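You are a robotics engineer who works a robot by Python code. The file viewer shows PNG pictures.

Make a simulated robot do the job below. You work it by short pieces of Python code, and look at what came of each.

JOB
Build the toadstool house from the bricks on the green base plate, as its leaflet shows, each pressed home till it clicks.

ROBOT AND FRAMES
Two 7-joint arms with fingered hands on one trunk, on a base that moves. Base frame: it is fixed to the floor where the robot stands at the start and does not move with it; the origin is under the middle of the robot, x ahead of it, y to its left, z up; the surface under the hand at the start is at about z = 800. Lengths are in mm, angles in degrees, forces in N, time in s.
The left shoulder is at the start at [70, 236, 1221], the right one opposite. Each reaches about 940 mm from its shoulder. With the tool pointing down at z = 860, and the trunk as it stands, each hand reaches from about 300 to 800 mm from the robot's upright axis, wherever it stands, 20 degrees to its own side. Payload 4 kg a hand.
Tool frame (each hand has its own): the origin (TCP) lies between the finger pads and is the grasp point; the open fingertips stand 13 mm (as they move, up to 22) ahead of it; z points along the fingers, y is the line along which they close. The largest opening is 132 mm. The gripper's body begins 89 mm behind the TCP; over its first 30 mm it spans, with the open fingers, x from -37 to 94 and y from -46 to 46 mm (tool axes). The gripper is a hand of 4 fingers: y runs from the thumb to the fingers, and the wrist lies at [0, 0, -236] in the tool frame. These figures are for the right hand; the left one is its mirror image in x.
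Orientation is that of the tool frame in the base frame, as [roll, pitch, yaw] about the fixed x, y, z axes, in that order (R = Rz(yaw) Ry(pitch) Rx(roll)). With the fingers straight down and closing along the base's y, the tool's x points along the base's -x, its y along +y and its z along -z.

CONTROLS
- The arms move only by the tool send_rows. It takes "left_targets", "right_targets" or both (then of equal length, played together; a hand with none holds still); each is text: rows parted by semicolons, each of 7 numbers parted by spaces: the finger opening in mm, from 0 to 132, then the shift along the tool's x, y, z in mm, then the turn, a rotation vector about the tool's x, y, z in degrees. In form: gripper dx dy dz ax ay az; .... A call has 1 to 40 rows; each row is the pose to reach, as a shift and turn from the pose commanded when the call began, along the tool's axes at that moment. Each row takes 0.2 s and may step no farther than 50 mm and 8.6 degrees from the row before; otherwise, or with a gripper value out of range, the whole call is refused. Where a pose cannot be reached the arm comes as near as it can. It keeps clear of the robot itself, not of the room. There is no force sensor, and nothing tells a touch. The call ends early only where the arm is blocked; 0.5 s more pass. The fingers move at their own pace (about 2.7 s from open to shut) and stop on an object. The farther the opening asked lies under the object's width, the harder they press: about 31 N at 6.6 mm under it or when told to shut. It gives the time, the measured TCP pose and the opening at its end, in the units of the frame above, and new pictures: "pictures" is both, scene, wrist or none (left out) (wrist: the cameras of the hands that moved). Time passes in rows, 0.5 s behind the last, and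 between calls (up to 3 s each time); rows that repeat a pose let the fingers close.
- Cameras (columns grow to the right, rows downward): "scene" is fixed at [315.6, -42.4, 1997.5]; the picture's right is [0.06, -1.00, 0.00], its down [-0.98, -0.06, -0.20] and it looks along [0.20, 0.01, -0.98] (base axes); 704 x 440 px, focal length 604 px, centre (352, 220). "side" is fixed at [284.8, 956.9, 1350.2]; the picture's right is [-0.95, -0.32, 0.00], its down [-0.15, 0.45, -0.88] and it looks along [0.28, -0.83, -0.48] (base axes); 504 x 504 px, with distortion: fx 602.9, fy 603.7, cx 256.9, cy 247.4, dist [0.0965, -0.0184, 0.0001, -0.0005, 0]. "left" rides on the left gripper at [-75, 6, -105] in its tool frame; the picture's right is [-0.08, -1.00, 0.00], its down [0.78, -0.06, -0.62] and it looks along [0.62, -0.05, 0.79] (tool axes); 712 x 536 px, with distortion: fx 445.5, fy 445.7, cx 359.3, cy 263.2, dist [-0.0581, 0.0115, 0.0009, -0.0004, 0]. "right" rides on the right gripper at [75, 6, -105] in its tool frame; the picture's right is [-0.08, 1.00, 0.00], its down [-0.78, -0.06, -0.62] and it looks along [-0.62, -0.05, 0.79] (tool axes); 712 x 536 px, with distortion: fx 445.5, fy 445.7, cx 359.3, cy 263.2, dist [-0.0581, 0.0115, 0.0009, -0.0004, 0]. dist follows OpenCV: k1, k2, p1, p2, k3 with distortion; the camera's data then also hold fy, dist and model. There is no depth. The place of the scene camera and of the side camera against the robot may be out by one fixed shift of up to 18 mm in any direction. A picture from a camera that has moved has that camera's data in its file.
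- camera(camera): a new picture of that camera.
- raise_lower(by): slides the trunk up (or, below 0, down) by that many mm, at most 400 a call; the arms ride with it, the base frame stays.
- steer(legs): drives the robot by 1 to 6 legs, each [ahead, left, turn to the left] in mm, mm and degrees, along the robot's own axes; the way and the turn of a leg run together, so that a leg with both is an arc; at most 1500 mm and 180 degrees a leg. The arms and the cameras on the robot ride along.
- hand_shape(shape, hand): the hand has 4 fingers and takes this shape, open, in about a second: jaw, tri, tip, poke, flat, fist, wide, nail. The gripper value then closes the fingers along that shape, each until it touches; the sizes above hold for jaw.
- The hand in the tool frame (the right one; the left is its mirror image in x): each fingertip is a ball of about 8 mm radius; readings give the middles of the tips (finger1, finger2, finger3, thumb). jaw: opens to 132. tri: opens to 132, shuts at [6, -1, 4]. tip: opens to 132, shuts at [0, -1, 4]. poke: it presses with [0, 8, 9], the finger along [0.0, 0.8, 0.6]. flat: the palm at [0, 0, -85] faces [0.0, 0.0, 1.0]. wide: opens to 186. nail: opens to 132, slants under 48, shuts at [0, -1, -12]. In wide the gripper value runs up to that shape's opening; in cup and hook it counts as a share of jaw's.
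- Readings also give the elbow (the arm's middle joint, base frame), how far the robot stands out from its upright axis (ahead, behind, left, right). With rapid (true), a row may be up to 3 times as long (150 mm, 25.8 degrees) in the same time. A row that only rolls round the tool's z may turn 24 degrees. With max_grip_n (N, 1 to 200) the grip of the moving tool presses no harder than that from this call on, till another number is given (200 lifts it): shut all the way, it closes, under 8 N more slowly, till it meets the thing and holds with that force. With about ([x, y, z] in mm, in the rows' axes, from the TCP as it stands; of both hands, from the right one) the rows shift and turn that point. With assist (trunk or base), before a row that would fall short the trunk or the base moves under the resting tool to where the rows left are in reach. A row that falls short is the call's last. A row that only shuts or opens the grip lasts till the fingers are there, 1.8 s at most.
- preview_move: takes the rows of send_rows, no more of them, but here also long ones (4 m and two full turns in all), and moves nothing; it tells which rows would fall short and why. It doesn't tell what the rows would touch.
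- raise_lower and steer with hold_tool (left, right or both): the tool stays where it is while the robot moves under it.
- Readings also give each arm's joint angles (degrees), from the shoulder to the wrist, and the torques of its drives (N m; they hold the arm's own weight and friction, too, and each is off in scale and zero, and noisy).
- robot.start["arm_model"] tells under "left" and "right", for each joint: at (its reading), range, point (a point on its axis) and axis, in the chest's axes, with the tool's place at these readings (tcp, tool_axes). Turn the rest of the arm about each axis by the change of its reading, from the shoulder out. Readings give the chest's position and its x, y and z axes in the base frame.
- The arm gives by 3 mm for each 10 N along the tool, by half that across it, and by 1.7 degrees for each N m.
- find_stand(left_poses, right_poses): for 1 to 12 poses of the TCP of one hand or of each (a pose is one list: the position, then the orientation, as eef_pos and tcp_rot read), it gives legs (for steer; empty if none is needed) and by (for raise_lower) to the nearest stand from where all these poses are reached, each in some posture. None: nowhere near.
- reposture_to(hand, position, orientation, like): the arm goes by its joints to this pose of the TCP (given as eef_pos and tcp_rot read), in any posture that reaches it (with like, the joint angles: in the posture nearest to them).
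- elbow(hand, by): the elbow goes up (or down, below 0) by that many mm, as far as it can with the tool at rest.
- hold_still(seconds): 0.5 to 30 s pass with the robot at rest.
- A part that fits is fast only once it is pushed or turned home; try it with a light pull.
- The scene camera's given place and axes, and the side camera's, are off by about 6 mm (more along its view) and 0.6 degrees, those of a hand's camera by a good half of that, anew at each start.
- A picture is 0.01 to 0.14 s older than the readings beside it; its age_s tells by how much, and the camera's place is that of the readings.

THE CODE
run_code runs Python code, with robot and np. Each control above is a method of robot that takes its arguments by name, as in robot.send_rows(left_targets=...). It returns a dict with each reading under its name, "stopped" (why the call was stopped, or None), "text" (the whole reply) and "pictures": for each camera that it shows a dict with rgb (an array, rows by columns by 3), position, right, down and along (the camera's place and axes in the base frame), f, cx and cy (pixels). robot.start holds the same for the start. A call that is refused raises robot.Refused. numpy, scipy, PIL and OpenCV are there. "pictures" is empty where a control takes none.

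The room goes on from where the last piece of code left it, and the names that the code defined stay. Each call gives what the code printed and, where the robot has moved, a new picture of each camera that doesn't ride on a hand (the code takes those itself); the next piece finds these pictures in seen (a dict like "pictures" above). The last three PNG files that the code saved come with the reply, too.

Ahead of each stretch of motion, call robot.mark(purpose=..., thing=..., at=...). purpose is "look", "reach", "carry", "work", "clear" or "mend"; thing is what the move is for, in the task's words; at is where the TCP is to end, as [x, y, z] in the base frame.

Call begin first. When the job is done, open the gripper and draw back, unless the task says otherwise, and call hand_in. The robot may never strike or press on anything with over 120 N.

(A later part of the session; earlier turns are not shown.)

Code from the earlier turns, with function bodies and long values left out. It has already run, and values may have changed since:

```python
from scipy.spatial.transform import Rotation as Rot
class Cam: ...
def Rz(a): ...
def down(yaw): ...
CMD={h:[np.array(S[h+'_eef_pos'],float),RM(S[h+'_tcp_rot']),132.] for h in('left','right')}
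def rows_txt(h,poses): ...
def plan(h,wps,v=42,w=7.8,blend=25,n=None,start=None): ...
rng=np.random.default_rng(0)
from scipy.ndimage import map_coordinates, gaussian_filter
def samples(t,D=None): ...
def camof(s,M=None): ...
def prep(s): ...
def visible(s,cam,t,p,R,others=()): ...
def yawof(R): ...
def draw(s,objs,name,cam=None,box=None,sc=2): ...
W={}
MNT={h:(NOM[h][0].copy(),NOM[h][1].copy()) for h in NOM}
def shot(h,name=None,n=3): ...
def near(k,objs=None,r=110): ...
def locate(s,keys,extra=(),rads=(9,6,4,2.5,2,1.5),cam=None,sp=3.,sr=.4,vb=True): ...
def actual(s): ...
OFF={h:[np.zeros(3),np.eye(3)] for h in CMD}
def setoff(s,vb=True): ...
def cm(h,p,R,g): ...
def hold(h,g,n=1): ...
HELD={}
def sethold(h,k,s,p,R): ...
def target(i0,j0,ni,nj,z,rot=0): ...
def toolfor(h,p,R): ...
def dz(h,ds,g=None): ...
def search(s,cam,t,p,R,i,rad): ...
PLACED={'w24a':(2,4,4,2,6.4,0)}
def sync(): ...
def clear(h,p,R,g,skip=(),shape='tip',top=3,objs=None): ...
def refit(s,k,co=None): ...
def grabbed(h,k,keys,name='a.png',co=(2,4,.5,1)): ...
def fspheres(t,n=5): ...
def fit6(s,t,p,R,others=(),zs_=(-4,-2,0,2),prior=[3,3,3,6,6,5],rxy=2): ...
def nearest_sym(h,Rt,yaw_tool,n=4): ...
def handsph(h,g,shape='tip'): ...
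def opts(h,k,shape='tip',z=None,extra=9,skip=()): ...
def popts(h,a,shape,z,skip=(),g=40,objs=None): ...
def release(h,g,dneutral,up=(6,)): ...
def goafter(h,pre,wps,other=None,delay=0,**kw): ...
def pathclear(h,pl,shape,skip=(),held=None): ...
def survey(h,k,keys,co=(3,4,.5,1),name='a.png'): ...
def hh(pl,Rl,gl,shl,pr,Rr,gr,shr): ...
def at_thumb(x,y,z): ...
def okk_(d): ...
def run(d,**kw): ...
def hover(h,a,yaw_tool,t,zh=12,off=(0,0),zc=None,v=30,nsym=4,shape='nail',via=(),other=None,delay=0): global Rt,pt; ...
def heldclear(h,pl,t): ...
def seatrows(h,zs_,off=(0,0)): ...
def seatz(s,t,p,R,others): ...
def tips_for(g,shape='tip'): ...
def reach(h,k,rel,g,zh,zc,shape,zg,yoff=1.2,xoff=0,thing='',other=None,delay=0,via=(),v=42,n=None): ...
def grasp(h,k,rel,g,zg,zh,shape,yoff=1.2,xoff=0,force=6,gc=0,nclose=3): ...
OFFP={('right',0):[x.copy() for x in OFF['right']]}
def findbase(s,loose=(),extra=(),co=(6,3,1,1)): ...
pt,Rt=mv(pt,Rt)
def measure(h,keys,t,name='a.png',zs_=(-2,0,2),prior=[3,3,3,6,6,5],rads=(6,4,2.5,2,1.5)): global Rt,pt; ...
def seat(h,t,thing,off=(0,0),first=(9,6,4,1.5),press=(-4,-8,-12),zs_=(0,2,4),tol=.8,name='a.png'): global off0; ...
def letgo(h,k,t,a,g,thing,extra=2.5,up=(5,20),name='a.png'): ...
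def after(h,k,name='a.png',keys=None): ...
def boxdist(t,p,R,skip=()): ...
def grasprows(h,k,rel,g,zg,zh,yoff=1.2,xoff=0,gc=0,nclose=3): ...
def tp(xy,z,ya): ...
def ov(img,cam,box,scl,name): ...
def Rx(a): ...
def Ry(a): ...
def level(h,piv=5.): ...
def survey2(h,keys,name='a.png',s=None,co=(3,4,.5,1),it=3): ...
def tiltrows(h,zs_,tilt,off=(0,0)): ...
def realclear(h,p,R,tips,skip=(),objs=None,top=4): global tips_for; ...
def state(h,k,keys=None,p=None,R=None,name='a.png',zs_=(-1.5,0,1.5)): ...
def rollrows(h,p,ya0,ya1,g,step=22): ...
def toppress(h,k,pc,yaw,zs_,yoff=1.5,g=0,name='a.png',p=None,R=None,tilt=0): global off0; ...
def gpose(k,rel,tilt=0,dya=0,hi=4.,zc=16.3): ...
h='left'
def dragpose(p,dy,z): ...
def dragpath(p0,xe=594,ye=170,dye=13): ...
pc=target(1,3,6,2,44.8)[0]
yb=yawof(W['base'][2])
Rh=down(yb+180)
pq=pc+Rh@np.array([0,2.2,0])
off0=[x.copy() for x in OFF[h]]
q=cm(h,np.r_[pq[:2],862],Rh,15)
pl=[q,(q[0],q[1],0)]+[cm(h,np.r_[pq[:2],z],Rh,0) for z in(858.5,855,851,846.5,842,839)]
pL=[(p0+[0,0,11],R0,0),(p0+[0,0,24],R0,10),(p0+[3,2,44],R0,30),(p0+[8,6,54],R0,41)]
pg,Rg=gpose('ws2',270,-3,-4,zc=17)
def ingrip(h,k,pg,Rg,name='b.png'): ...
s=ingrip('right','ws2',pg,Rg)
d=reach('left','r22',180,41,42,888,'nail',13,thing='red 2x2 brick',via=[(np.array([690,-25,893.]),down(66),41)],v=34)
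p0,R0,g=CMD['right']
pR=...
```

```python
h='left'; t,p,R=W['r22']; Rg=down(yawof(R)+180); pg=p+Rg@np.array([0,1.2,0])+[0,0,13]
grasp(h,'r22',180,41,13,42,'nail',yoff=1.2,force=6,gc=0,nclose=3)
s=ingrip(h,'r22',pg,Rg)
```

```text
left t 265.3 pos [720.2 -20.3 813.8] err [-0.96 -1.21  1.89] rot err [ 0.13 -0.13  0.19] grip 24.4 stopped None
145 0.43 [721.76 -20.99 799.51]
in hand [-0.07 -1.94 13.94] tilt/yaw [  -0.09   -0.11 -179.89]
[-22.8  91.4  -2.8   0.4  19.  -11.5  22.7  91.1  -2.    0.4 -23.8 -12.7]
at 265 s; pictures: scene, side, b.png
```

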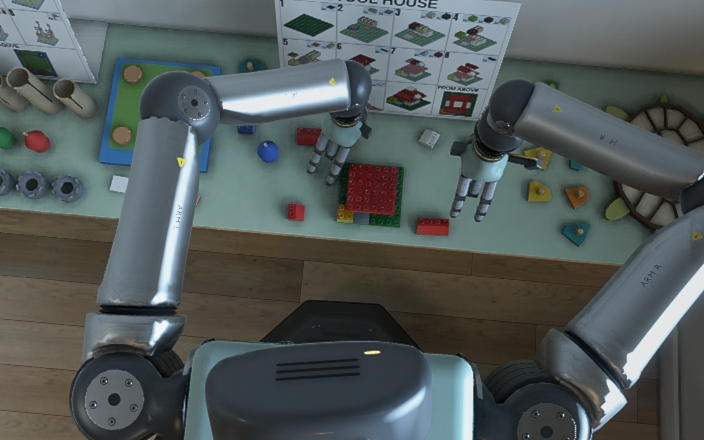

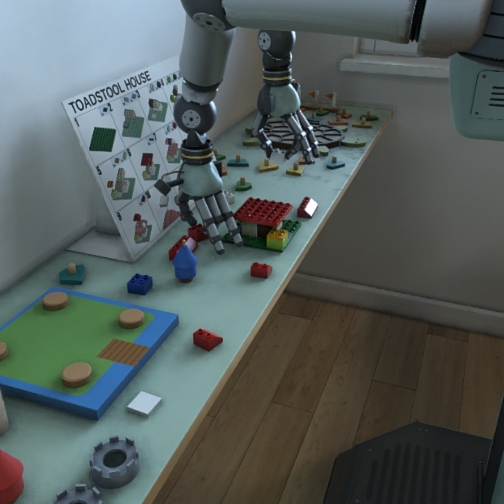

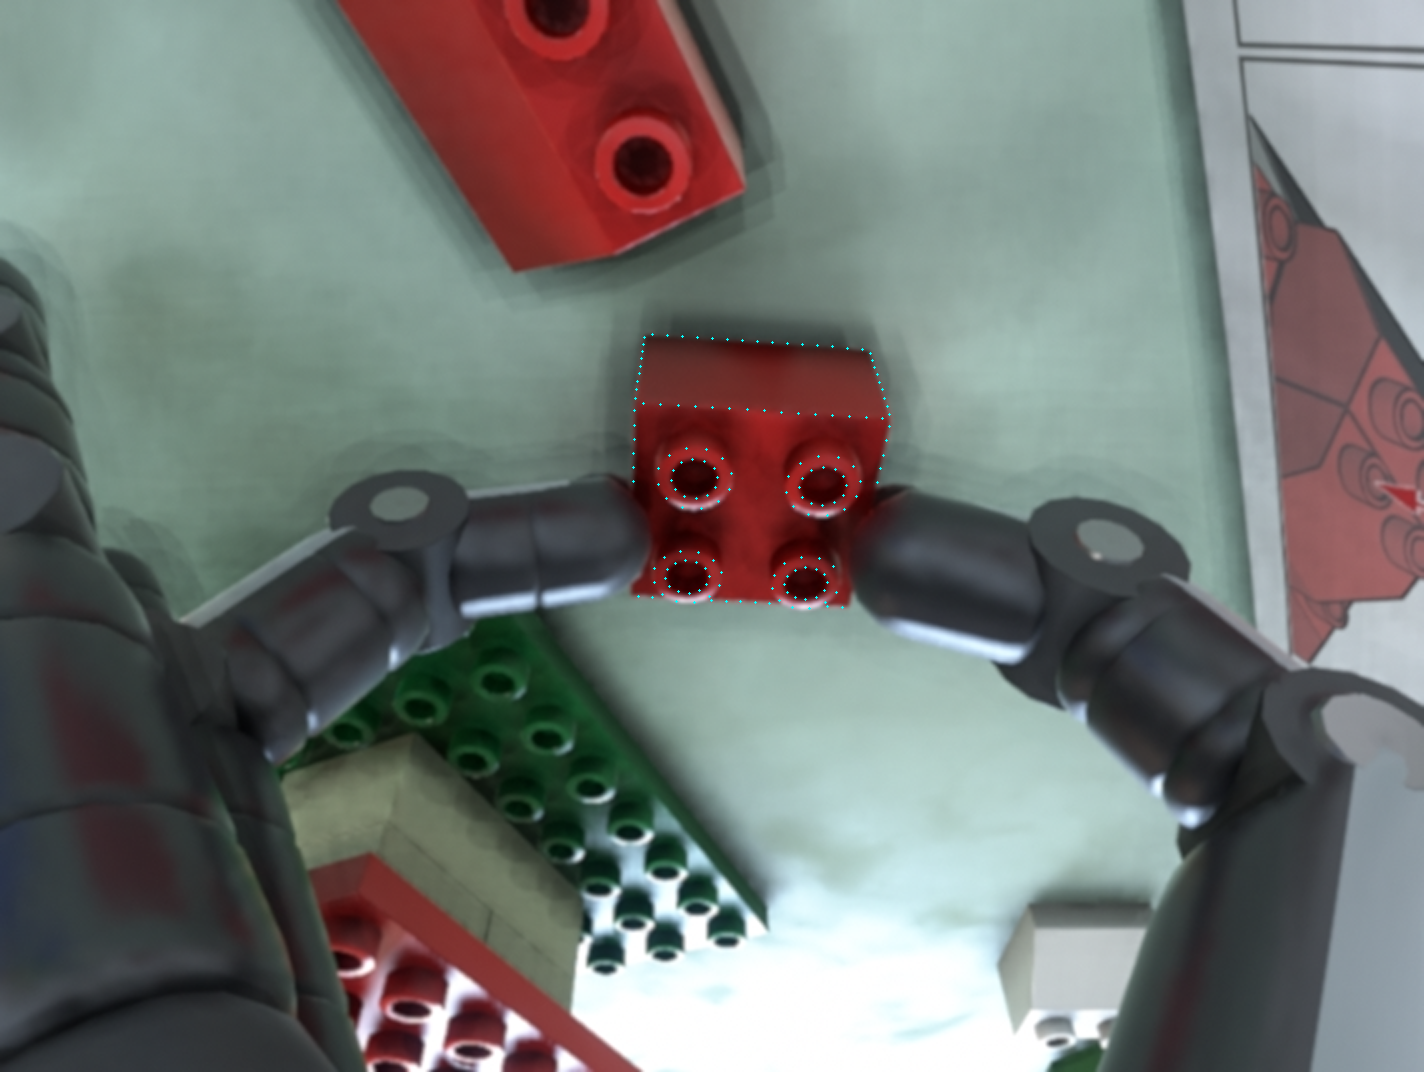

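```python
W.pop('r22'); pre=dz(h,[6,16])
sv=[x.copy() if hasattr(x,'copy') else x for x in CMD[h]]; CMD[h]=list(pre[-1]); OFF[h]=[x.copy() for x in OFFP[('left',90)]]
pl=pre+hover(h,(3,3,2,2,51.2),88,'b22',zh=12,zc=893,v=28); CMD[h]=sv
robot.mark(purpose='carry',thing='red 2x2 brick',at=[float(v) for v in toolfor(h,pt,Rt)[0]])
run({h:pl})
s,p2,R2=measure(h,None,'b22')
```

```text
hover [607.41 -78.1  877.13] [ 0.01 -0.16 88.18]
path clearance (18.6, 'p3', 'f1', array([721., -19., 843.]))
held clearance (7.8, 'p1', array([607., -78., 877.]))
left t 268.0 pos [607.1 -80.  874.4] err [-1.69 -1.24 -0.93] rot err [-0.11 -0.   -0.19] grip 24.1 stopped None
locate n 870 / 929 rms 0.55 shift [ 0.61  1.8   1.59 -0.05  0.08  0.02] mount [ -72.32    7.64 -101.48] [ 0.12 -0.4   0.08]
actual [607.47 -78.33 876.83] cmd-actual [ 1.31 -0.43 -1.5 ] [ 0.1  -0.11  0.21]
fit 148 / 162 0.45
in hand [-0.03 -2.15 14.18] tilt/yaw [   1.12   -0.28 -179.95]
REL target [ 0.24  0.25 11.44] rot [ 1.1  -0.08  0.04] tips [-22.8  82.    1.5   0.4  19.  -11.5  22.7  82.9   2.2   0.4 -23.8 -12.7]
at 268 s; pictures: scene, side, a.png
```

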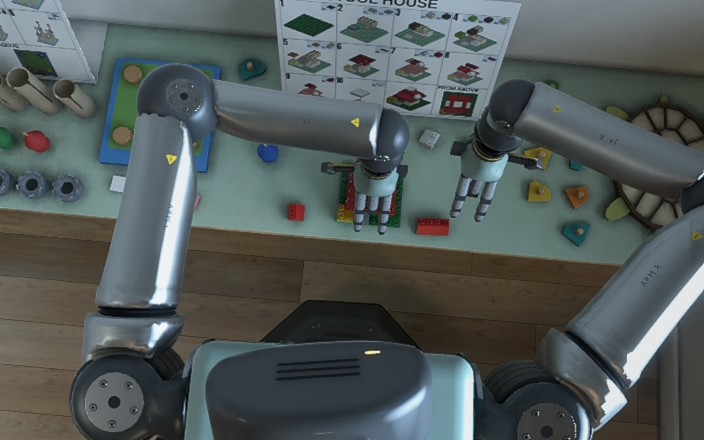

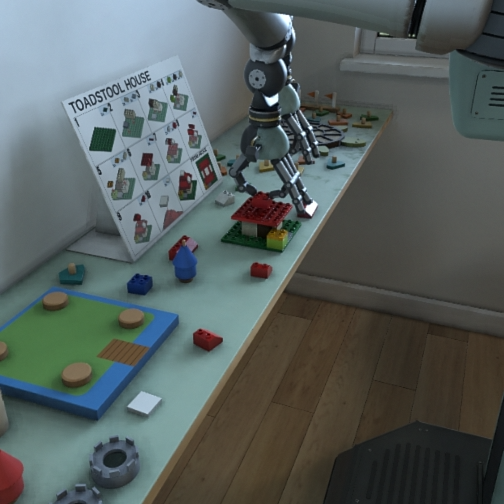

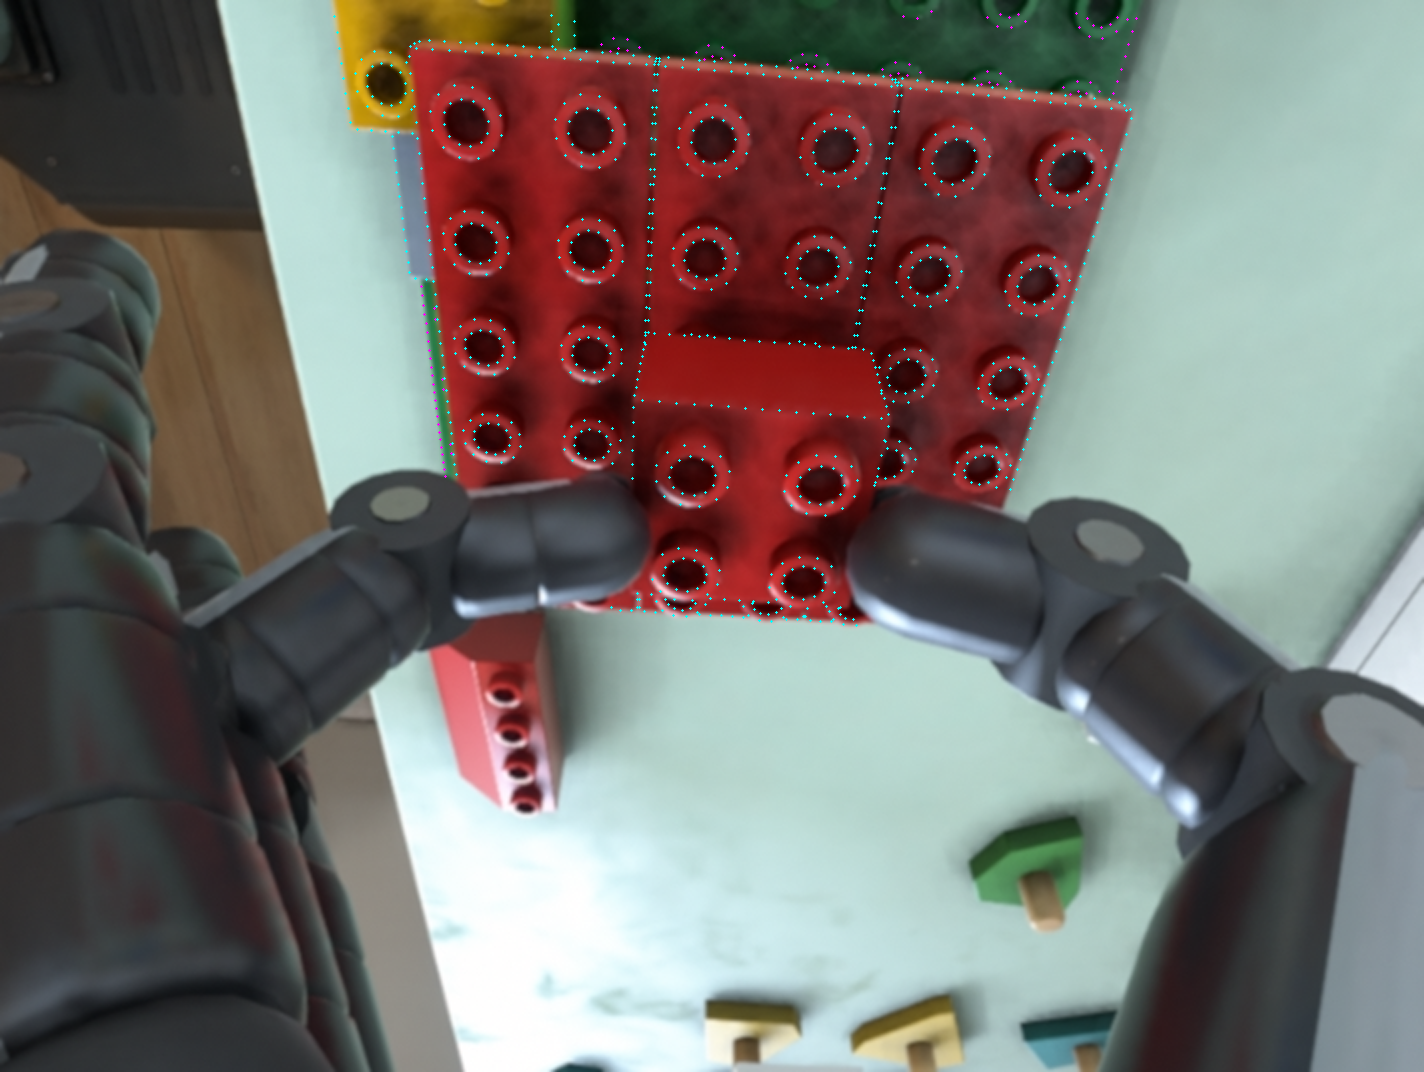

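```python
s,p2,R2=seat(h,'b22','the red 2x2 brick',press=(-4,-8,-12))
```

```text
left t 269.1 pos [606.2 -79.6 868. ] err [-2.61 -1.07  2.58] rot err [-0.18  0.1  -0.24] grip 24.6 stopped None
base moved [-0.37 -0.73  0.  ] -0.04 94 0.46
locate n 873 / 947 rms 0.57 shift [ 0.08  0.29  0.26 -0.07  0.01  0.05] mount [ -70.79    8.14 -100.16] [ 0.19 -0.38  0.05]
actual [606.99 -79.23 868.41] cmd-actual [ 1.82  0.7  -2.99] [ 0.24 -0.04  0.21]
fit 150 / 163 0.44
in hand [-0.11 -2.17 14.12] tilt/yaw [  1.47   0.04 179.92]
REL target [ 0.36 -0.08  3.05] rot [ 0.43  0.19 -0.09] tips [-22.8  82.    1.5   0.4  19.  -11.5  22.7  82.9   2.2   0.4 -23.8 -12.7]
force 5
left t 269.9 pos [608.1 -78.  862.4] err [-0.71  0.53  8.98] rot err [-0.39 -0.2  -0.24] grip 28.0 stopped None
locate n 906 / 995 rms 0.55 shift [-0.95 -0.4   0.23 -0.04  0.09  0.07] mount [ -70.07    9.14 -100.12] [ 0.11 -0.41  0.04]
actual [607.54 -79.14 862.36] cmd-actual [ 1.27  0.61 -8.94] [0.4  0.12 0.21]
fit 139 / 164 0.46
in hand [-0.07 -1.56 11.32] tilt/yaw [  0.84  -0.23 179.96]
REL target [ 0.32 -0.06 -0.18] rot [-0.04 -0.24 -0.04] tips [-22.8  82.    1.5   0.4  19.9 -12.8  22.7  82.9   2.2   0.2 -23.9 -13.6]
force 25
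z: dz 0.10 tilt [0. 0.] rms 0.54 n 142 | zuv: dz 0.07 tilt [0.19 0.08] rms 0.52 n 142
at 270 s; pictures: scene, side, a.png
```

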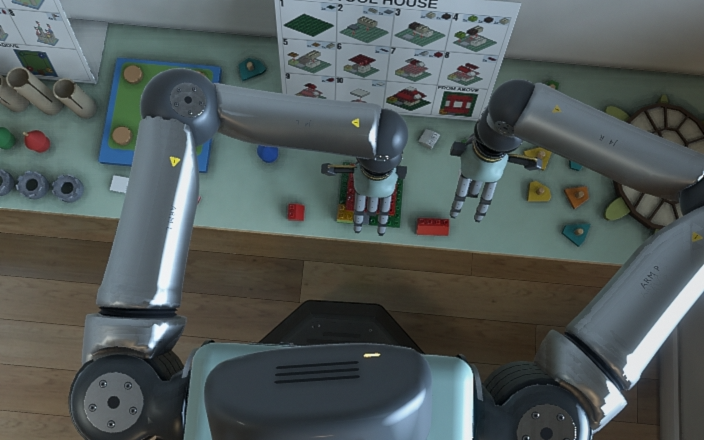

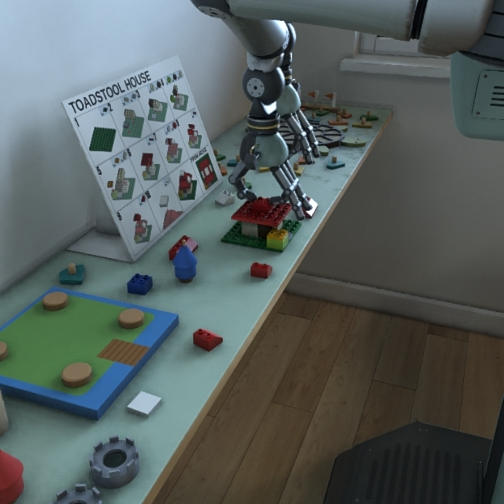

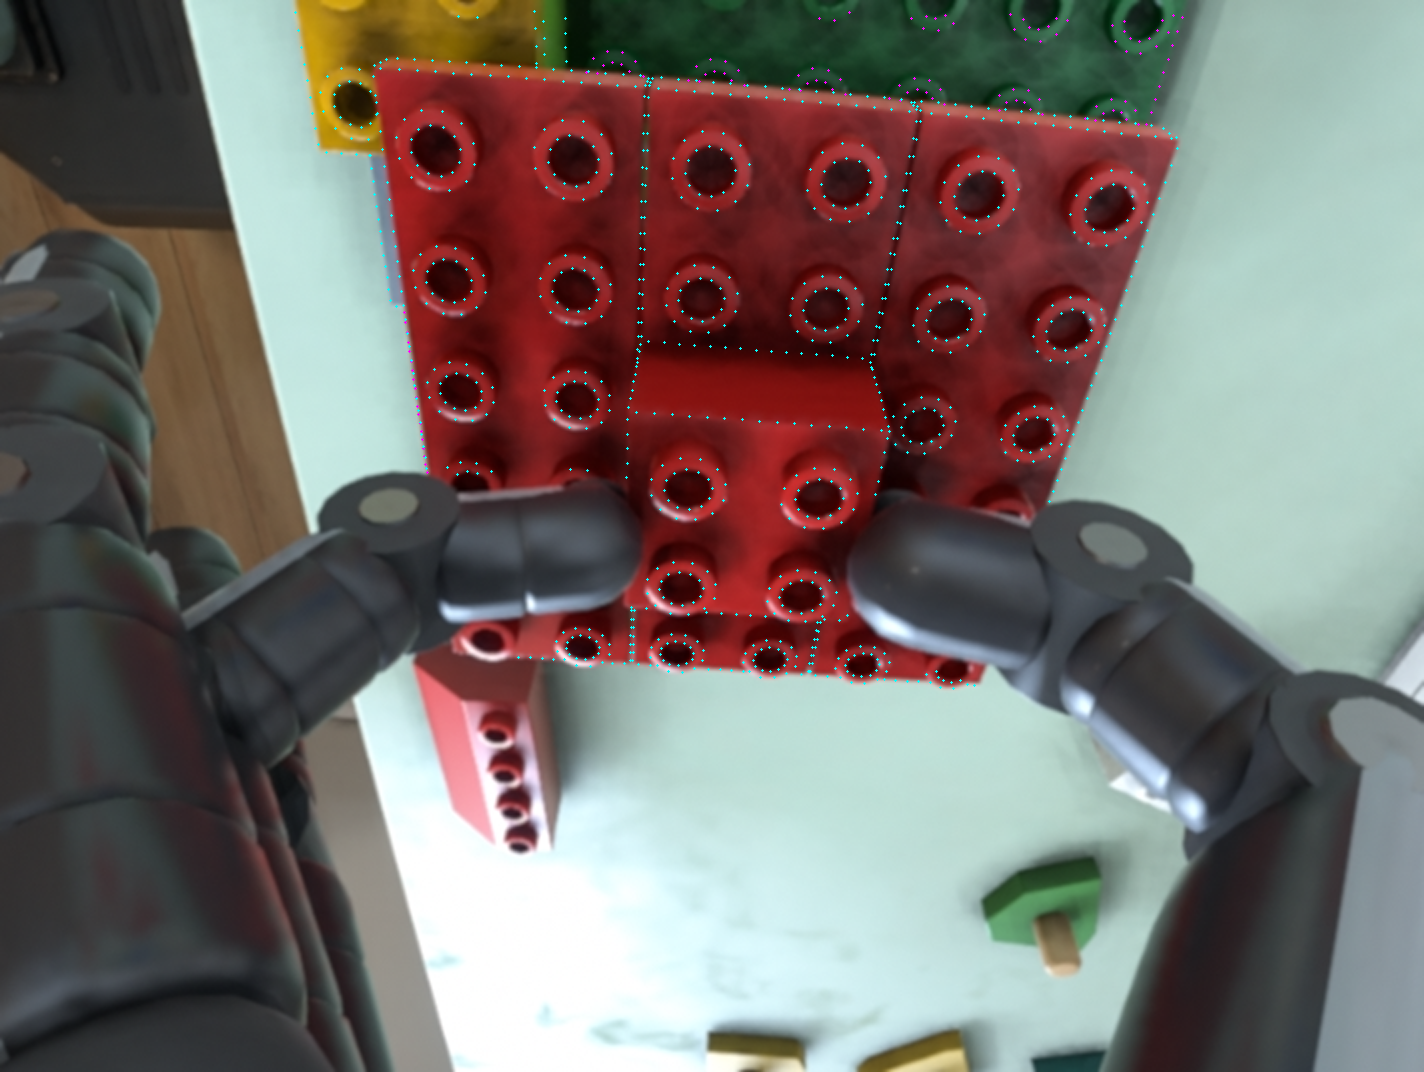

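```python
s=letgo(h,'r22','b22',(3,3,2,2,51.2,0),41,'red 2x2 brick',extra=2.5,up=(6,22))
print(robot.start['arm_model']['right']['range'],robot.start['arm_model']['left']['range'])
def pv(h,wps):
    pl=plan(h,wps,v=60,w=12)
    pl=pl[::max(1,int(np.ceil(len(pl)/36)))]+[pl[-1]]
    t=robot.preview_move(**{h+'_targets':rows_txt(h,pl)})['text']; print(h,len(pl),t.split('\n')[0][:260])
tg=lambda a,z:target(*a)[0]+[0,0,z]
pv('right',[(np.array([650,-150,900.]),down(0),30),(tg((5,3,2,2,51.2),40),down(-92),30),(tg((5,3,2,2,51.2),10),down(-92),30)])
pv('right',[(np.array([650,-150,930.]),down(0),30),(tg((2,3,2,2,70.4),40),down(-92),30),(tg((2,3,2,2,70.4),10),down(-92),30)])
pv('left',[(np.array([600,50,930.]),down(180),30),(tg((2,3,2,2,70.4),40),down(268),30),(tg((2,3,2,2,70.4),0),down(268),30)])
pv('left',[(np.array([570,72,900.]),down(180),30),(np.array([562,74,860.]),down(271),30),(np.array([562,74,813.]),down(271),30)])
pv('left',[(np.array([570,200,900.]),down(180),30),(np.array([573,291,860.]),down(251),30),(np.array([573,291,813.]),down(251),30)])
```

```text
left t 272.3 pos [606.3 -79.1 886.3] err [-2.51 -0.57  0.93] rot err [-0.19 -0.   -0.04] grip 40.0 stopped None
base moved [ 1.12 -0.05  0.  ] 0.35 61 0.6
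locate n 1006 / 1077 rms 0.56 shift [ 0.16  0.26  1.05 -0.09  0.07  0.27] mount [ -70.77    8.07 -100.95] [ 0.13 -0.37 -0.17]
actual [607.62 -79.2  887.15] cmd-actual [ 1.19  0.67 -1.78] [ 0.23 -0.06 -0.09]
z: dz 0.11 tilt [0. 0.] rms 0.43 n 168 | zuv: dz 0.08 tilt [0.09 0.05] rms 0.43 n 168
[-22.9 101.1 -10.9  -0.1  27.9 -10.1  23.3  99.8  -9.3  -0.5 -29.9 -12.6]
[[-66.0, 170.0], [-23.0, 147.0], [-147.0, 147.0], [2.0, 144.0], [-84.0, 84.0], [-115.0, 115.0], [-172.0, 172.0]] [[-66.0, 170.0], [-23.0, 147.0], [-147.0, 147.0], [2.0, 144.0], [-84.0, 84.0], [-115.0, 115.0], [-172.0, 172.0]]
right 18 right hand would fall short: row 7, 8, 9, 10, 11, 12, 13, 14, 15, 16, 17, 18 (row 7: the arm would meet the other arm; short by 7.0 mm and 5.0 degrees; the last pose is in reach with the trunk moved by -400.0 mm; with assist the robot looks for a place from wh
right 18 right hand would fall short: row 8, 9, 10, 11, 12, 13, 14, 15, 16, 17, 18 (row 8: the arm would meet the other arm; short by 13.0 mm and 11.0 degrees; the last pose is in reach with the trunk moved by -400.0 mm; with assist the robot looks for a place from whi
left 19 left hand would fall short: row 17, 18, 19 (row 17: joint 5, 7 at its end (1 is at the shoulder); short by 19.0 mm and 5.0 degrees; another posture of the arm reaches the last pose; with assist the robot looks for a place from which the rows are in reach)
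left 19 every row is in reach
left 17 every row is in reach
at 272 s; pictures: scene, side, a.png
```

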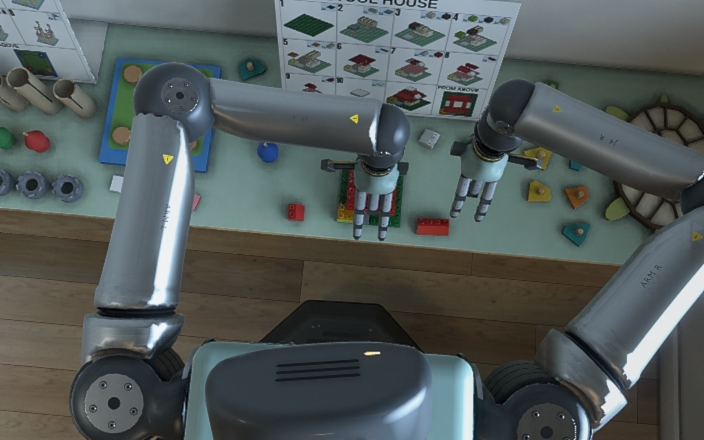

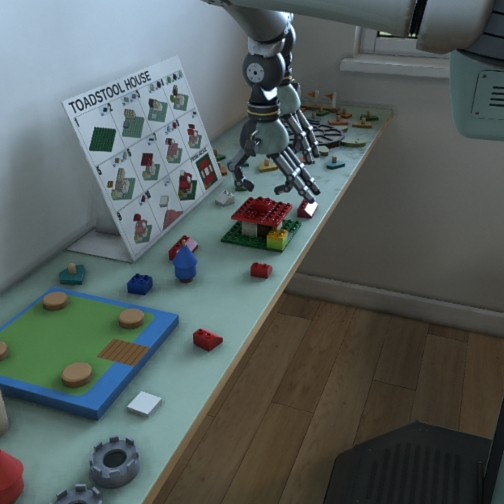

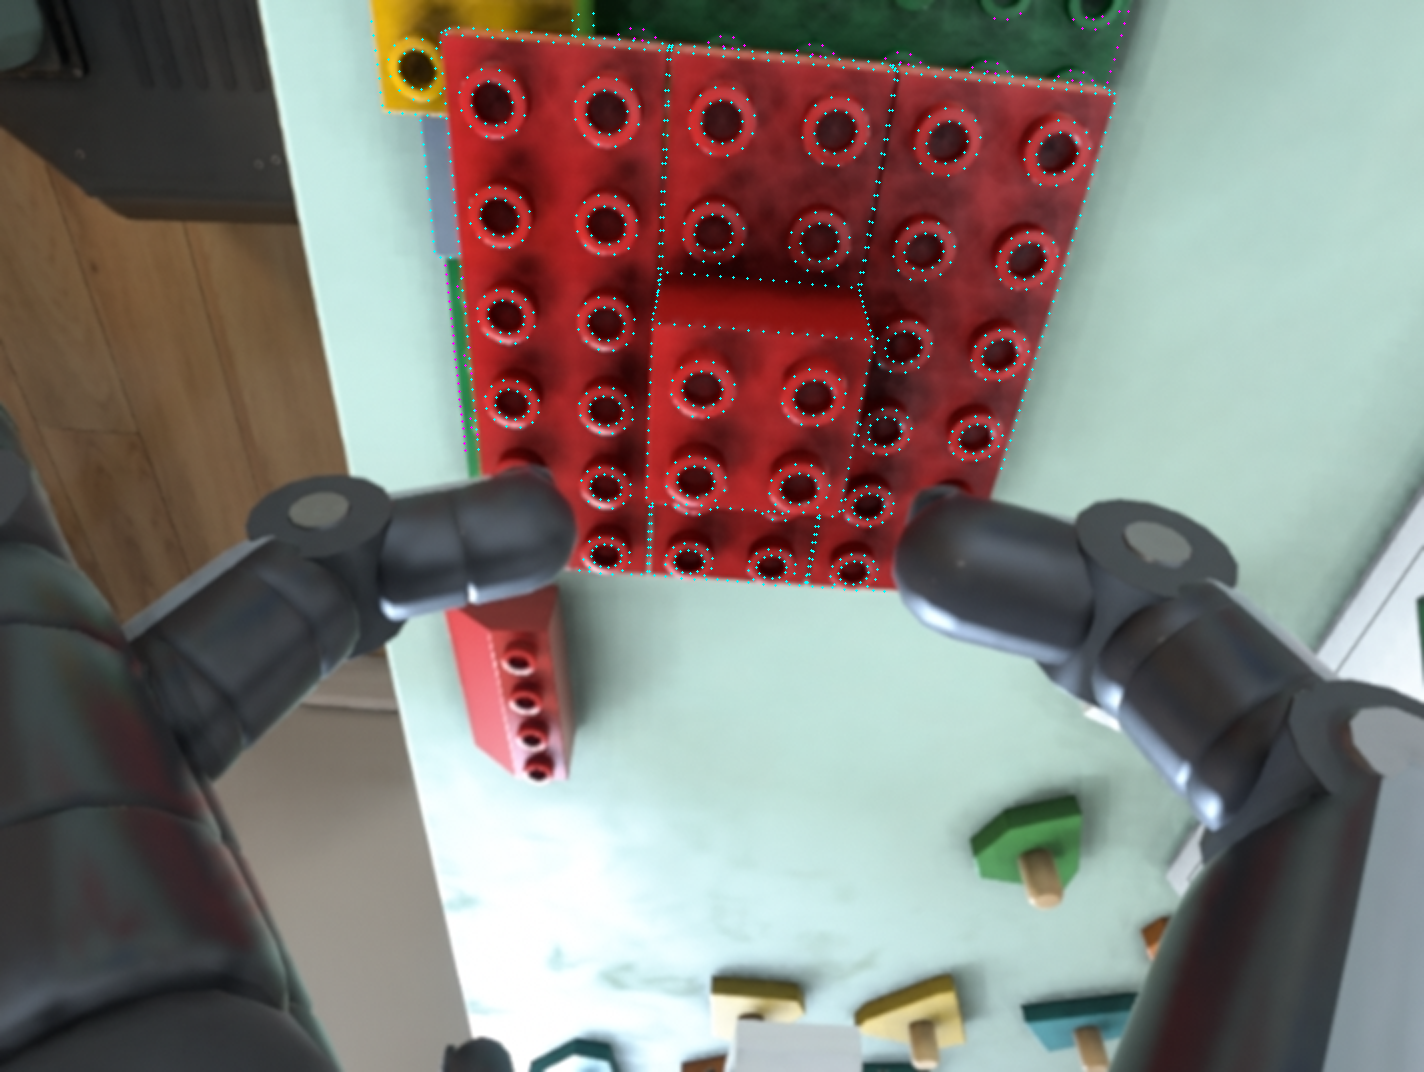

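```python
OFFP[('left',90)]=[x.copy() for x in OFF['left']]; OFF['left']=[np.array([1.5,0,-1.]),np.eye(3)]
t,p,R=W['rs2b']; Rg=down(yawof(R)+90); pg=p+R@np.array([0,5,0])+Rg@np.array([0,1.5,0])
p0,R0,g=CMD['left']
pL=plan('left',[(p0+[0,0,14],R0,41),cm('left',[580,130,900],down(80),41),cm('left',np.r_[pg[:2],885],Rg,41),cm('left',np.r_[pg[:2],842],Rg,41)],blend=22); pathclear('left',pL,'nail')
OFF['right']=[np.array([-.3,-1.5,-.5]),OFFP[('right',90)][1].copy()]
pR=hold('right',20,2)+hover('right',(1,3,2,2,51.2,-90),88,'s22',zh=12,off=(-4,0),zc=912,nsym=1,shape='tip',v=30)
n=max(len(pL),len(pR)); A=pL+[pL[-1]]*(n-len(pL)); B=pR+[pR[-1]]*(n-len(pR))
print(len(pL),len(pR),min(hh(a[0],a[1],41,'nail',b[0],b[1],28,'tip') for a,b in zip(A,B)))
okk_({'left':pL,'right':pR})
```

```text
path clearance (24.4, 'rs2b', 'th', array([574., 296., 841.]))
hover [611.48 -48.03 882.38] [ 3.    2.11 86.02]
path clearance (8.2, 'r22', 'th', array([611., -50., 882.]))
held clearance (4.4, 'r22', array([611., -48., 887.]))
12 12 (np.float64(96.3), 'body', 'body')
at 272 s; pictures: scene, side
```

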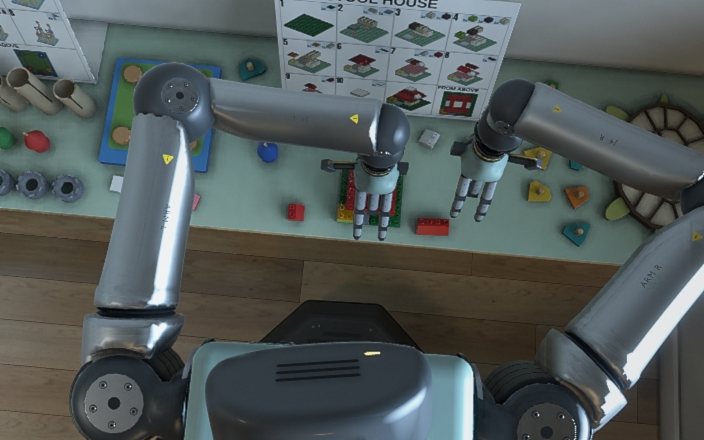

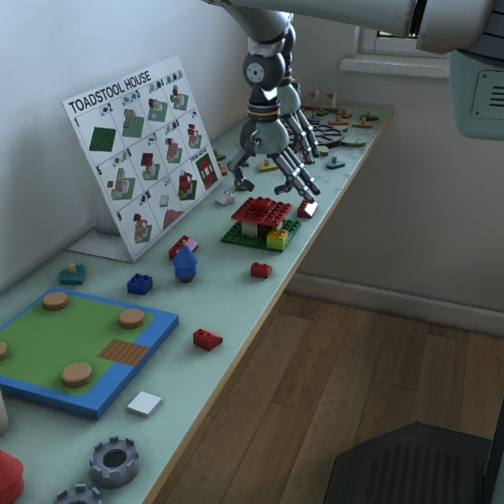

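```python
def findhouse(s,keys=None,extra=(),rxy=6,ryaw=2):
    prep(s); cam=camof(s); keys=keys or ['base']+list(PLACED); _,pB,RB=W['base']; X=[];T=[];K_=[]
    for k in keys:
        t,p,R=W[k]; i=visible(s,cam,t,p,R,near(k)+list(extra)); Pt,Tn,K,F=samples(t)
        X.append(Pt[i]@R.T+p); T.append(Tn[i]@R.T); K_.append(K[i])
    X,T,K_=map(np.concatenate,(X,T,K_))
    if len(X)>800: j=rng.choice(len(X),800,replace=False); X,T,K_=X[j],T[j],K_[j]
    sg=1.3; gx=np.stack([gaussian_filter(s['f'][...,k],sg,order=(0,1)) for k in range(3)],-1); gy=np.stack([gaussian_filter(s['f'][...,k],sg,order=(1,0)) for k in range(3)],-1)
    g=np.arange(-rxy,rxy+.01,.75); D=np.array([(a,b,0) for a in g for b in g]); Hh,Ww=s['m'].shape; best=(-1e9,)
    for ya in np.arange(-ryaw,ryaw+.01,1.):
        Q=Rz(ya); Y=(X-pB)@Q.T+pB; uv=cam.proj(Y); tg=cam.proj(Y+T@Q.T*.2)-uv; tg/=np.linalg.norm(tg,axis=1)[:,None]; n=np.c_[tg[:,1],-tg[:,0]]
        out=cam.proj(Y+np.cross(T,[0,0,1])@Q.T*.2)-uv; n*=np.where((out*n).sum(1)<0,-1,1)[:,None]
        q=cam.proj((Y[None]+D[:,None]).reshape(-1,3)).round().astype(int).reshape(len(D),-1,2); qx=q[...,0].clip(0,Ww-1); qy=q[...,1].clip(0,Hh-1)
        G=gx[qy,qx]*n[None,:,0,None]+gy[qy,qx]*n[None,:,1,None]; k=K_[None]; gs=G.sum(2)/1.732
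        m=np.tanh(np.where(k==1,gs,np.where(k==2,-gs,np.linalg.norm(G,axis=2)))*sg/8).sum(1)
        if m.max()>best[0]: best=(m.max(),D[m.argmax()],ya)
    _,d,ya=best; Q=Rz(-ya); c0=Cam(s['p'],pB+Q@(cam.pos-pB-d),Q@cam.R)
    c=locate(s,keys,extra=extra,rads=(5,3,2),cam=c0,vb=False)
    ya=-Rot.from_matrix(c.R@cam.R.T).as_rotvec(degrees=True)[2]; Q=Rz(ya)
    # house move that keeps the hand where it reads
    tcp=s['T'][0]; m_=MNT[s['h']]; Ra=c.R@m_[1].T; pa=c.pos-Ra@m_[0]; pn=tcp+Q@(pB-pa); pn[2]=pB[2]
    if np.linalg.norm(pn-pB)>1.8 or abs(ya)>.6:
        print('house moved',pn-pB,round(ya,2)); Rn=Q@RB; W['base'][1:]=[pn,Rn]; sync()
        return lambda q,R_:(pn+Q@(q-pB),Q@R_)
    return lambda q,R_:(q,R_)
def measure(h,keys,t,name='a.png',zs_=(-2,0,2),prior=[3,3,3,6,6,5],rads=(5,3,2,1.5)):
    global pt,Rt
    s=shot(h); k,pb,Rb=HELD[h]; pa,Ra=s['T']; hb=[t,pa+Ra@pb,Ra@Rb]
    if keys is None: keys=['base']+list(PLACED)
    pt,Rt=findhouse(s,keys,[hb])(pt,Rt)
    locate(s,keys,extra=[hb],rads=rads); setoff(s); pa,Ra=actual(s)
    p2,R2,inf=fit6(s,t,pa+Ra@pb,Ra@Rb,others=[W[q] for q in keys if q!='base'],zs_=zs_,prior=prior)
    print('fit',inf['n'],'/',inf.get('N'),inf['rms']); sethold(h,k,s,p2,R2)
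    _,pB,RB=W['base']; print('REL target',RB.T@(p2-pt),'rot',RB.T@Rot.from_matrix(R2@Rt.T).as_rotvec(degrees=True),'tips',s['tips'].ravel())
    if name: draw(s,[W[q] for q in keys]+[[t,p2,R2]],name,cam=s['cam'])
    return s,p2,R2
def state(h,k,keys=None,p=None,R=None,name='a.png',zs_=(-1.5,0,1.5)):
    s=shot(h); keys=keys or ['base']+[q for q in PLACED if q!=k]
    mv=findhouse(s,keys,[W[k]])
    if p is not None: p,R=mv(p,R)
    locate(s,keys,extra=[W[k]],rads=(5,3,2,1.5)); setoff(s); t,p1,R1=W[k]
    p2,R2,inf=fit6(s,t,p1 if p is None else p,R1 if R is None else R,others=[W[q] for q in keys if q!='base'],zs_=zs_,prior=[2,2,3,6,6,3]); RB=W['base'][2]
    print(k,'n',inf['n'],inf['rms'],'REL',RB.T@(p2-p1),'rot',RB.T@Rot.from_matrix(R2@R1.T).as_rotvec(degrees=True),'tips',s['tips'].ravel())
    if name: draw(s,[W[q] for q in keys]+[[t,p2,R2]],name,cam=s['cam'])
    return s,p2,R2
def after(h,k,name='a.png',keys=None):
    s,p2,R2=state(h,k,keys,name=name); seatz(s,*W[k],near(k)); return s
robot.mark(purpose='carry',thing='first white slope (right hand); the left hand goes to a red slope',at=[float(v) for v in toolfor('right',pt,Rt)[0]])
run({'left':pL,'right':pR})
h='right'; s,p2,R2=measure(h,None,'s22')
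```

```text
left t 275.9 pos [574.1 294.1 840.1] err [-0.33 -1.63 -0.9 ] rot err [-0.09  0.03 -0.06] grip 40.0 stopped None
right t 275.9 pos [612.5 -49.7 881.9] err [ 1.32 -0.17  0.02] rot err [-0.27 -0.05 -0.19] grip 28.3 stopped None
house moved [-1.61  1.7   0.  ] -0.35
locate n 801 / 824 rms 0.48 shift [ 0.37 -0.08 -0.79  0.04  0.2   0.  ] mount [  75.36    6.48 -104.43] [-0.25 -0.03 -0.02]
actual [611.31 -49.57 881.63] cmd-actual [-0.13  0.04  0.26] [ 0.19 -0.14  0.03]
fit 102 / 105 0.43
in hand [-4.94 -0.3  19.13] tilt/yaw [ 0.24  3.33 92.32]
REL target [-0.85  1.33 11.38] rot [-0.04  0.56  0.02] tips [ 22.7  78.2   3.7   0.2  21.3   4.1 -22.4  77.3   4.2  -0.2 -20.7   3. ]
at 276 s; pictures: scene, side, a.png
```

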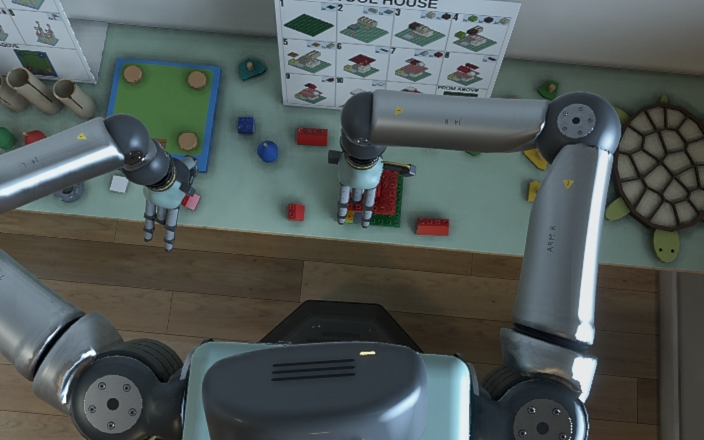

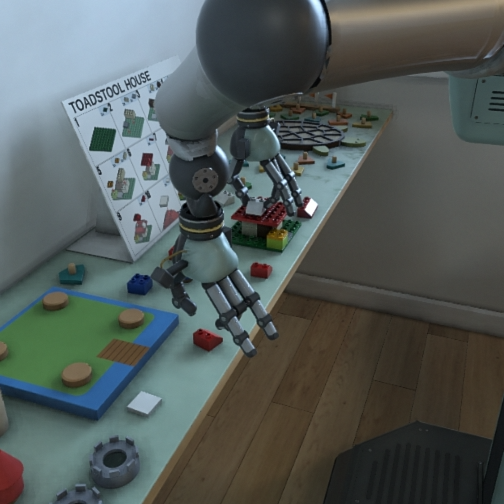

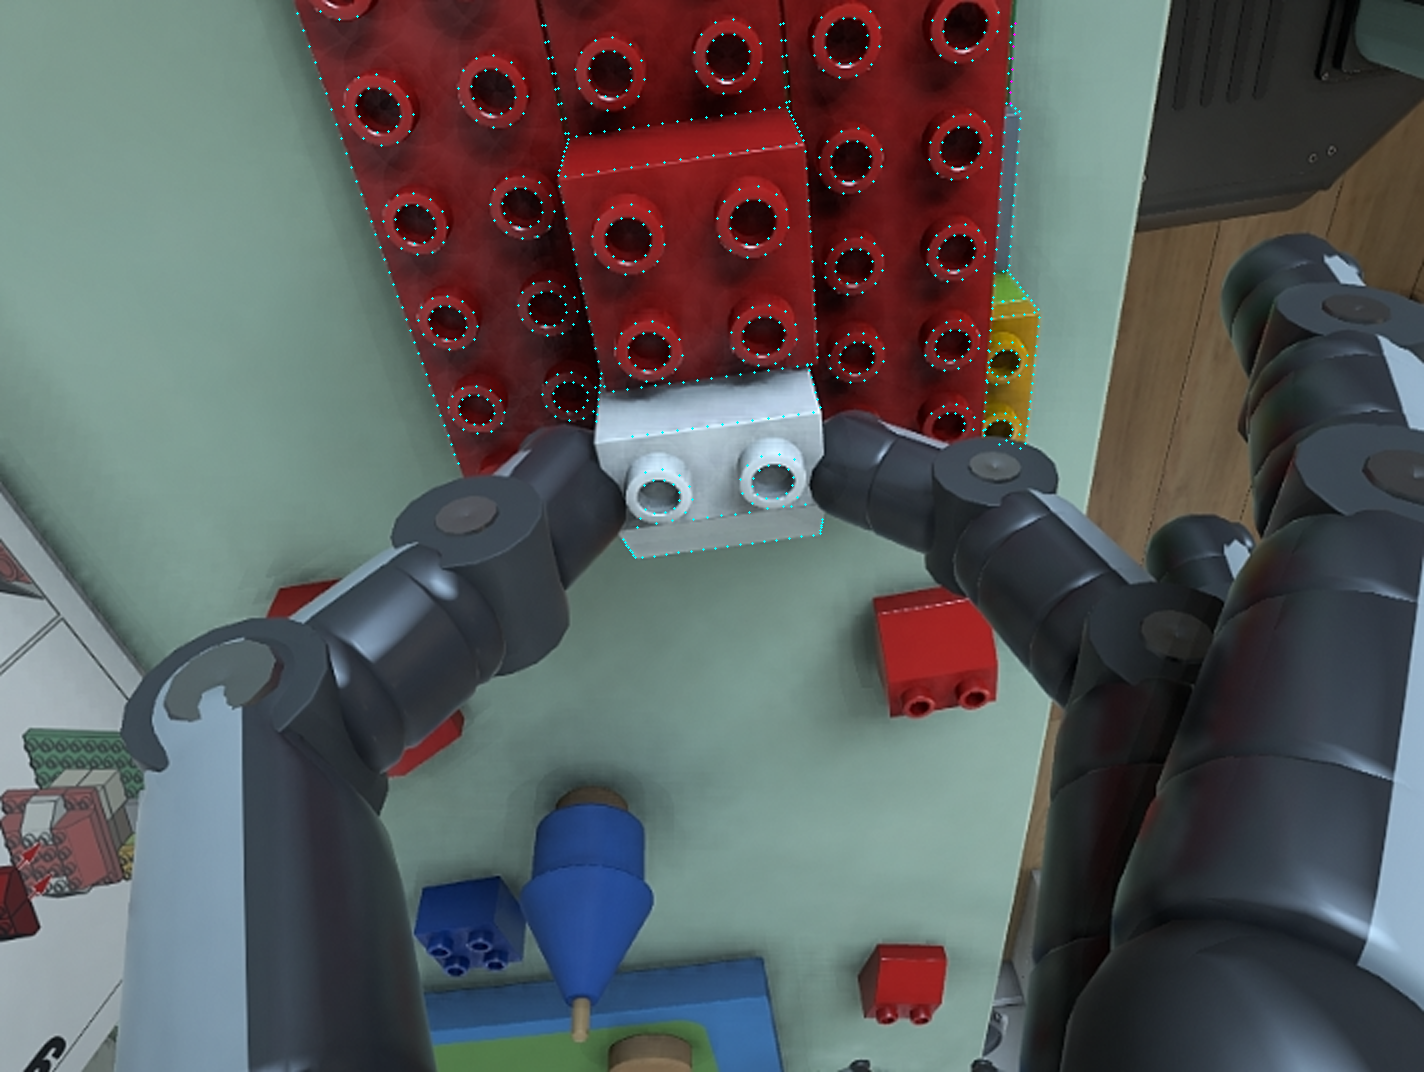

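```python
s,p2,R2=seat(h,'s22','the left white slope',off=(-.2,0),press=(-4,-8,-11))
```

```text
right t 277.0 pos [611.4 -50.5 874. ] err [ 1.58 -0.55  1.94] rot err [-0.13 -0.2  -0.07] grip 28.3 stopped None
locate n 761 / 789 rms 0.47 shift [ 0.35  0.89 -0.38 -0.07  0.35 -0.05] mount [  74.39    6.59 -104.84] [-0.39  0.09  0.03]
actual [611.02 -50.28 873.72] cmd-actual [-1.2   0.33 -1.66] [ 0.15 -0.16  0.07]
fit 103 / 103 0.4
in hand [-4.66 -0.29 18.54] tilt/yaw [ 0.22  3.16 92.4 ]
REL target [0.33 1.09 4.01] rot [-0.19  0.07  0.05] tips [ 22.7  78.2   3.7   0.2  21.3   4.1 -22.4  77.3   4.2   0.  -21.8   2.4]
force 6
NOT PRESSED
at 277 s; pictures: scene, side, a.png
```

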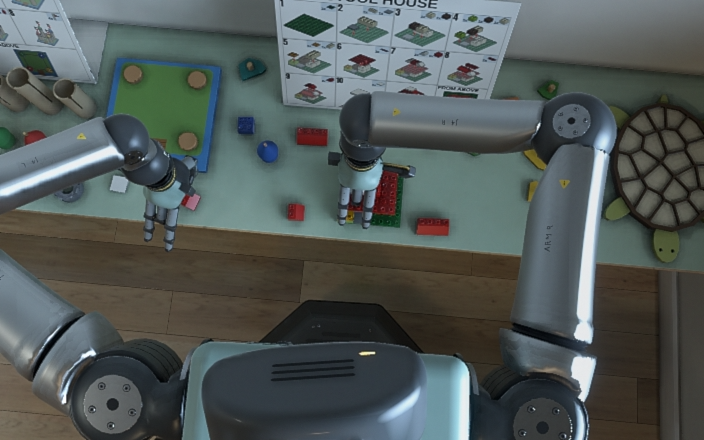

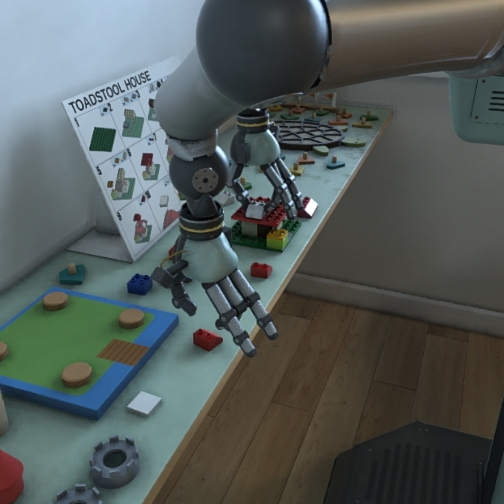

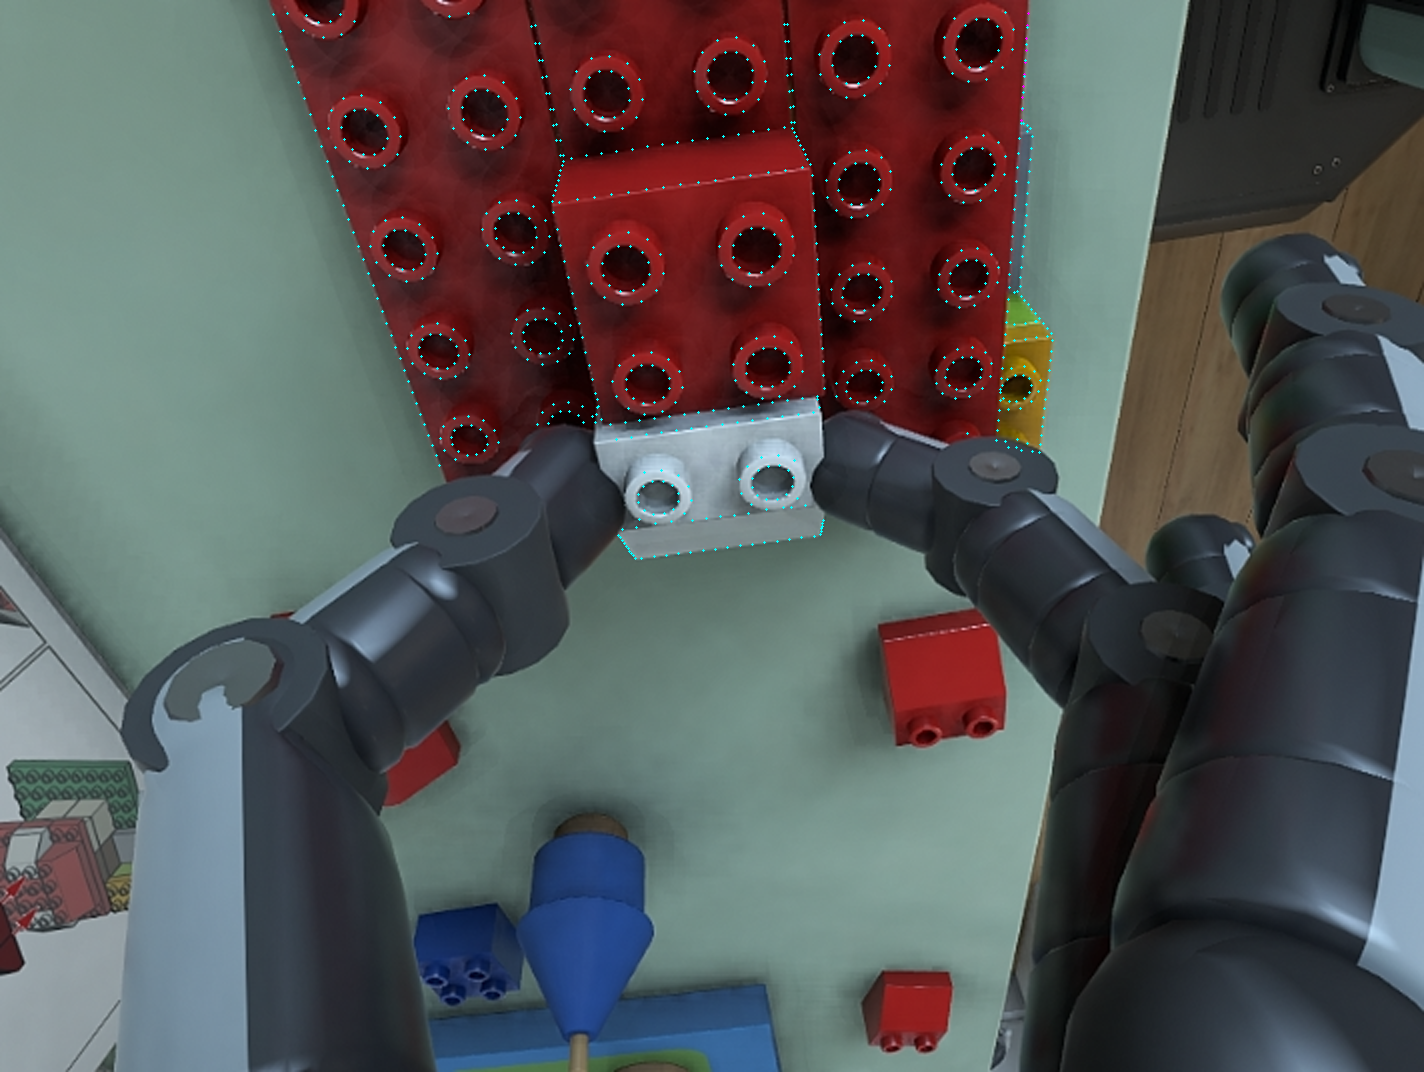

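```python
OFF[h][0][2]=off0[0][2]; OFF[h][0][0]=-1.3
s,p2,R2=seat(h,'s22','the left white slope',off=(-.2,0),first=(5.2,5.2,3.8,1.5),press=(-4,-8,-11))
```

```text
right t 278.0 pos [609.7 -49.9 873.4] err [ 1.12 -0.54  1.92] rot err [-0.05 -0.02 -0.02] grip 28.7 stopped None
locate n 771 / 806 rms 0.49 shift [ 0.13  0.22 -0.75  0.    0.29 -0.03] mount [  75.07    6.74 -104.46] [-0.34  0.02  0.01]
actual [609.19 -49.66 873.53] cmd-actual [-0.6   0.29 -2.05] [ 0.1  -0.29  0.02]
fit 94 / 96 0.31
in hand [-4.74 -0.32 18.52] tilt/yaw [ 0.22  3.8  92.37]
REL target [-0.31 -0.71  3.83] rot [0.5  0.05 0.01] tips [ 22.7  78.2   3.7   0.2  21.3   4.1 -22.4  77.3   4.2   0.2 -20.7   2.6]
force 8
right t 278.8 pos [610.5 -49.7 868.6] err [ 1.92 -0.34  8.12] rot err [-0.18 -0.51  0.08] grip 29.4 stopped None
locate n 739 / 774 rms 0.49 shift [ 0.57 -0.18  0.5   0.08  0.23 -0.14] mount [  75.44    6.34 -105.73] [-0.29 -0.07  0.12]
actual [610.43 -49.86 869.55] cmd-actual [-1.84  0.5  -9.07] [0.12 0.2  0.04]
fit 94 / 94 0.35
in hand [-4.95  0.26 18.07] tilt/yaw [-0.38  3.73 92.3 ]
REL target [-0.38  0.15  0.33] rot [ 0.93  0.64 -0.08] tips [ 22.7  78.2   3.7   0.2  21.3   4.1 -22.4  77.3   4.2   0.2 -20.7   2.6]
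force 31
z: dz 0.57 tilt [0. 0.] rms 0.63 n 92 | zuv: dz 0.78 tilt [0.59 0.54] rms 0.39 n 93
at 279 s; pictures: scene, side, a.png
```

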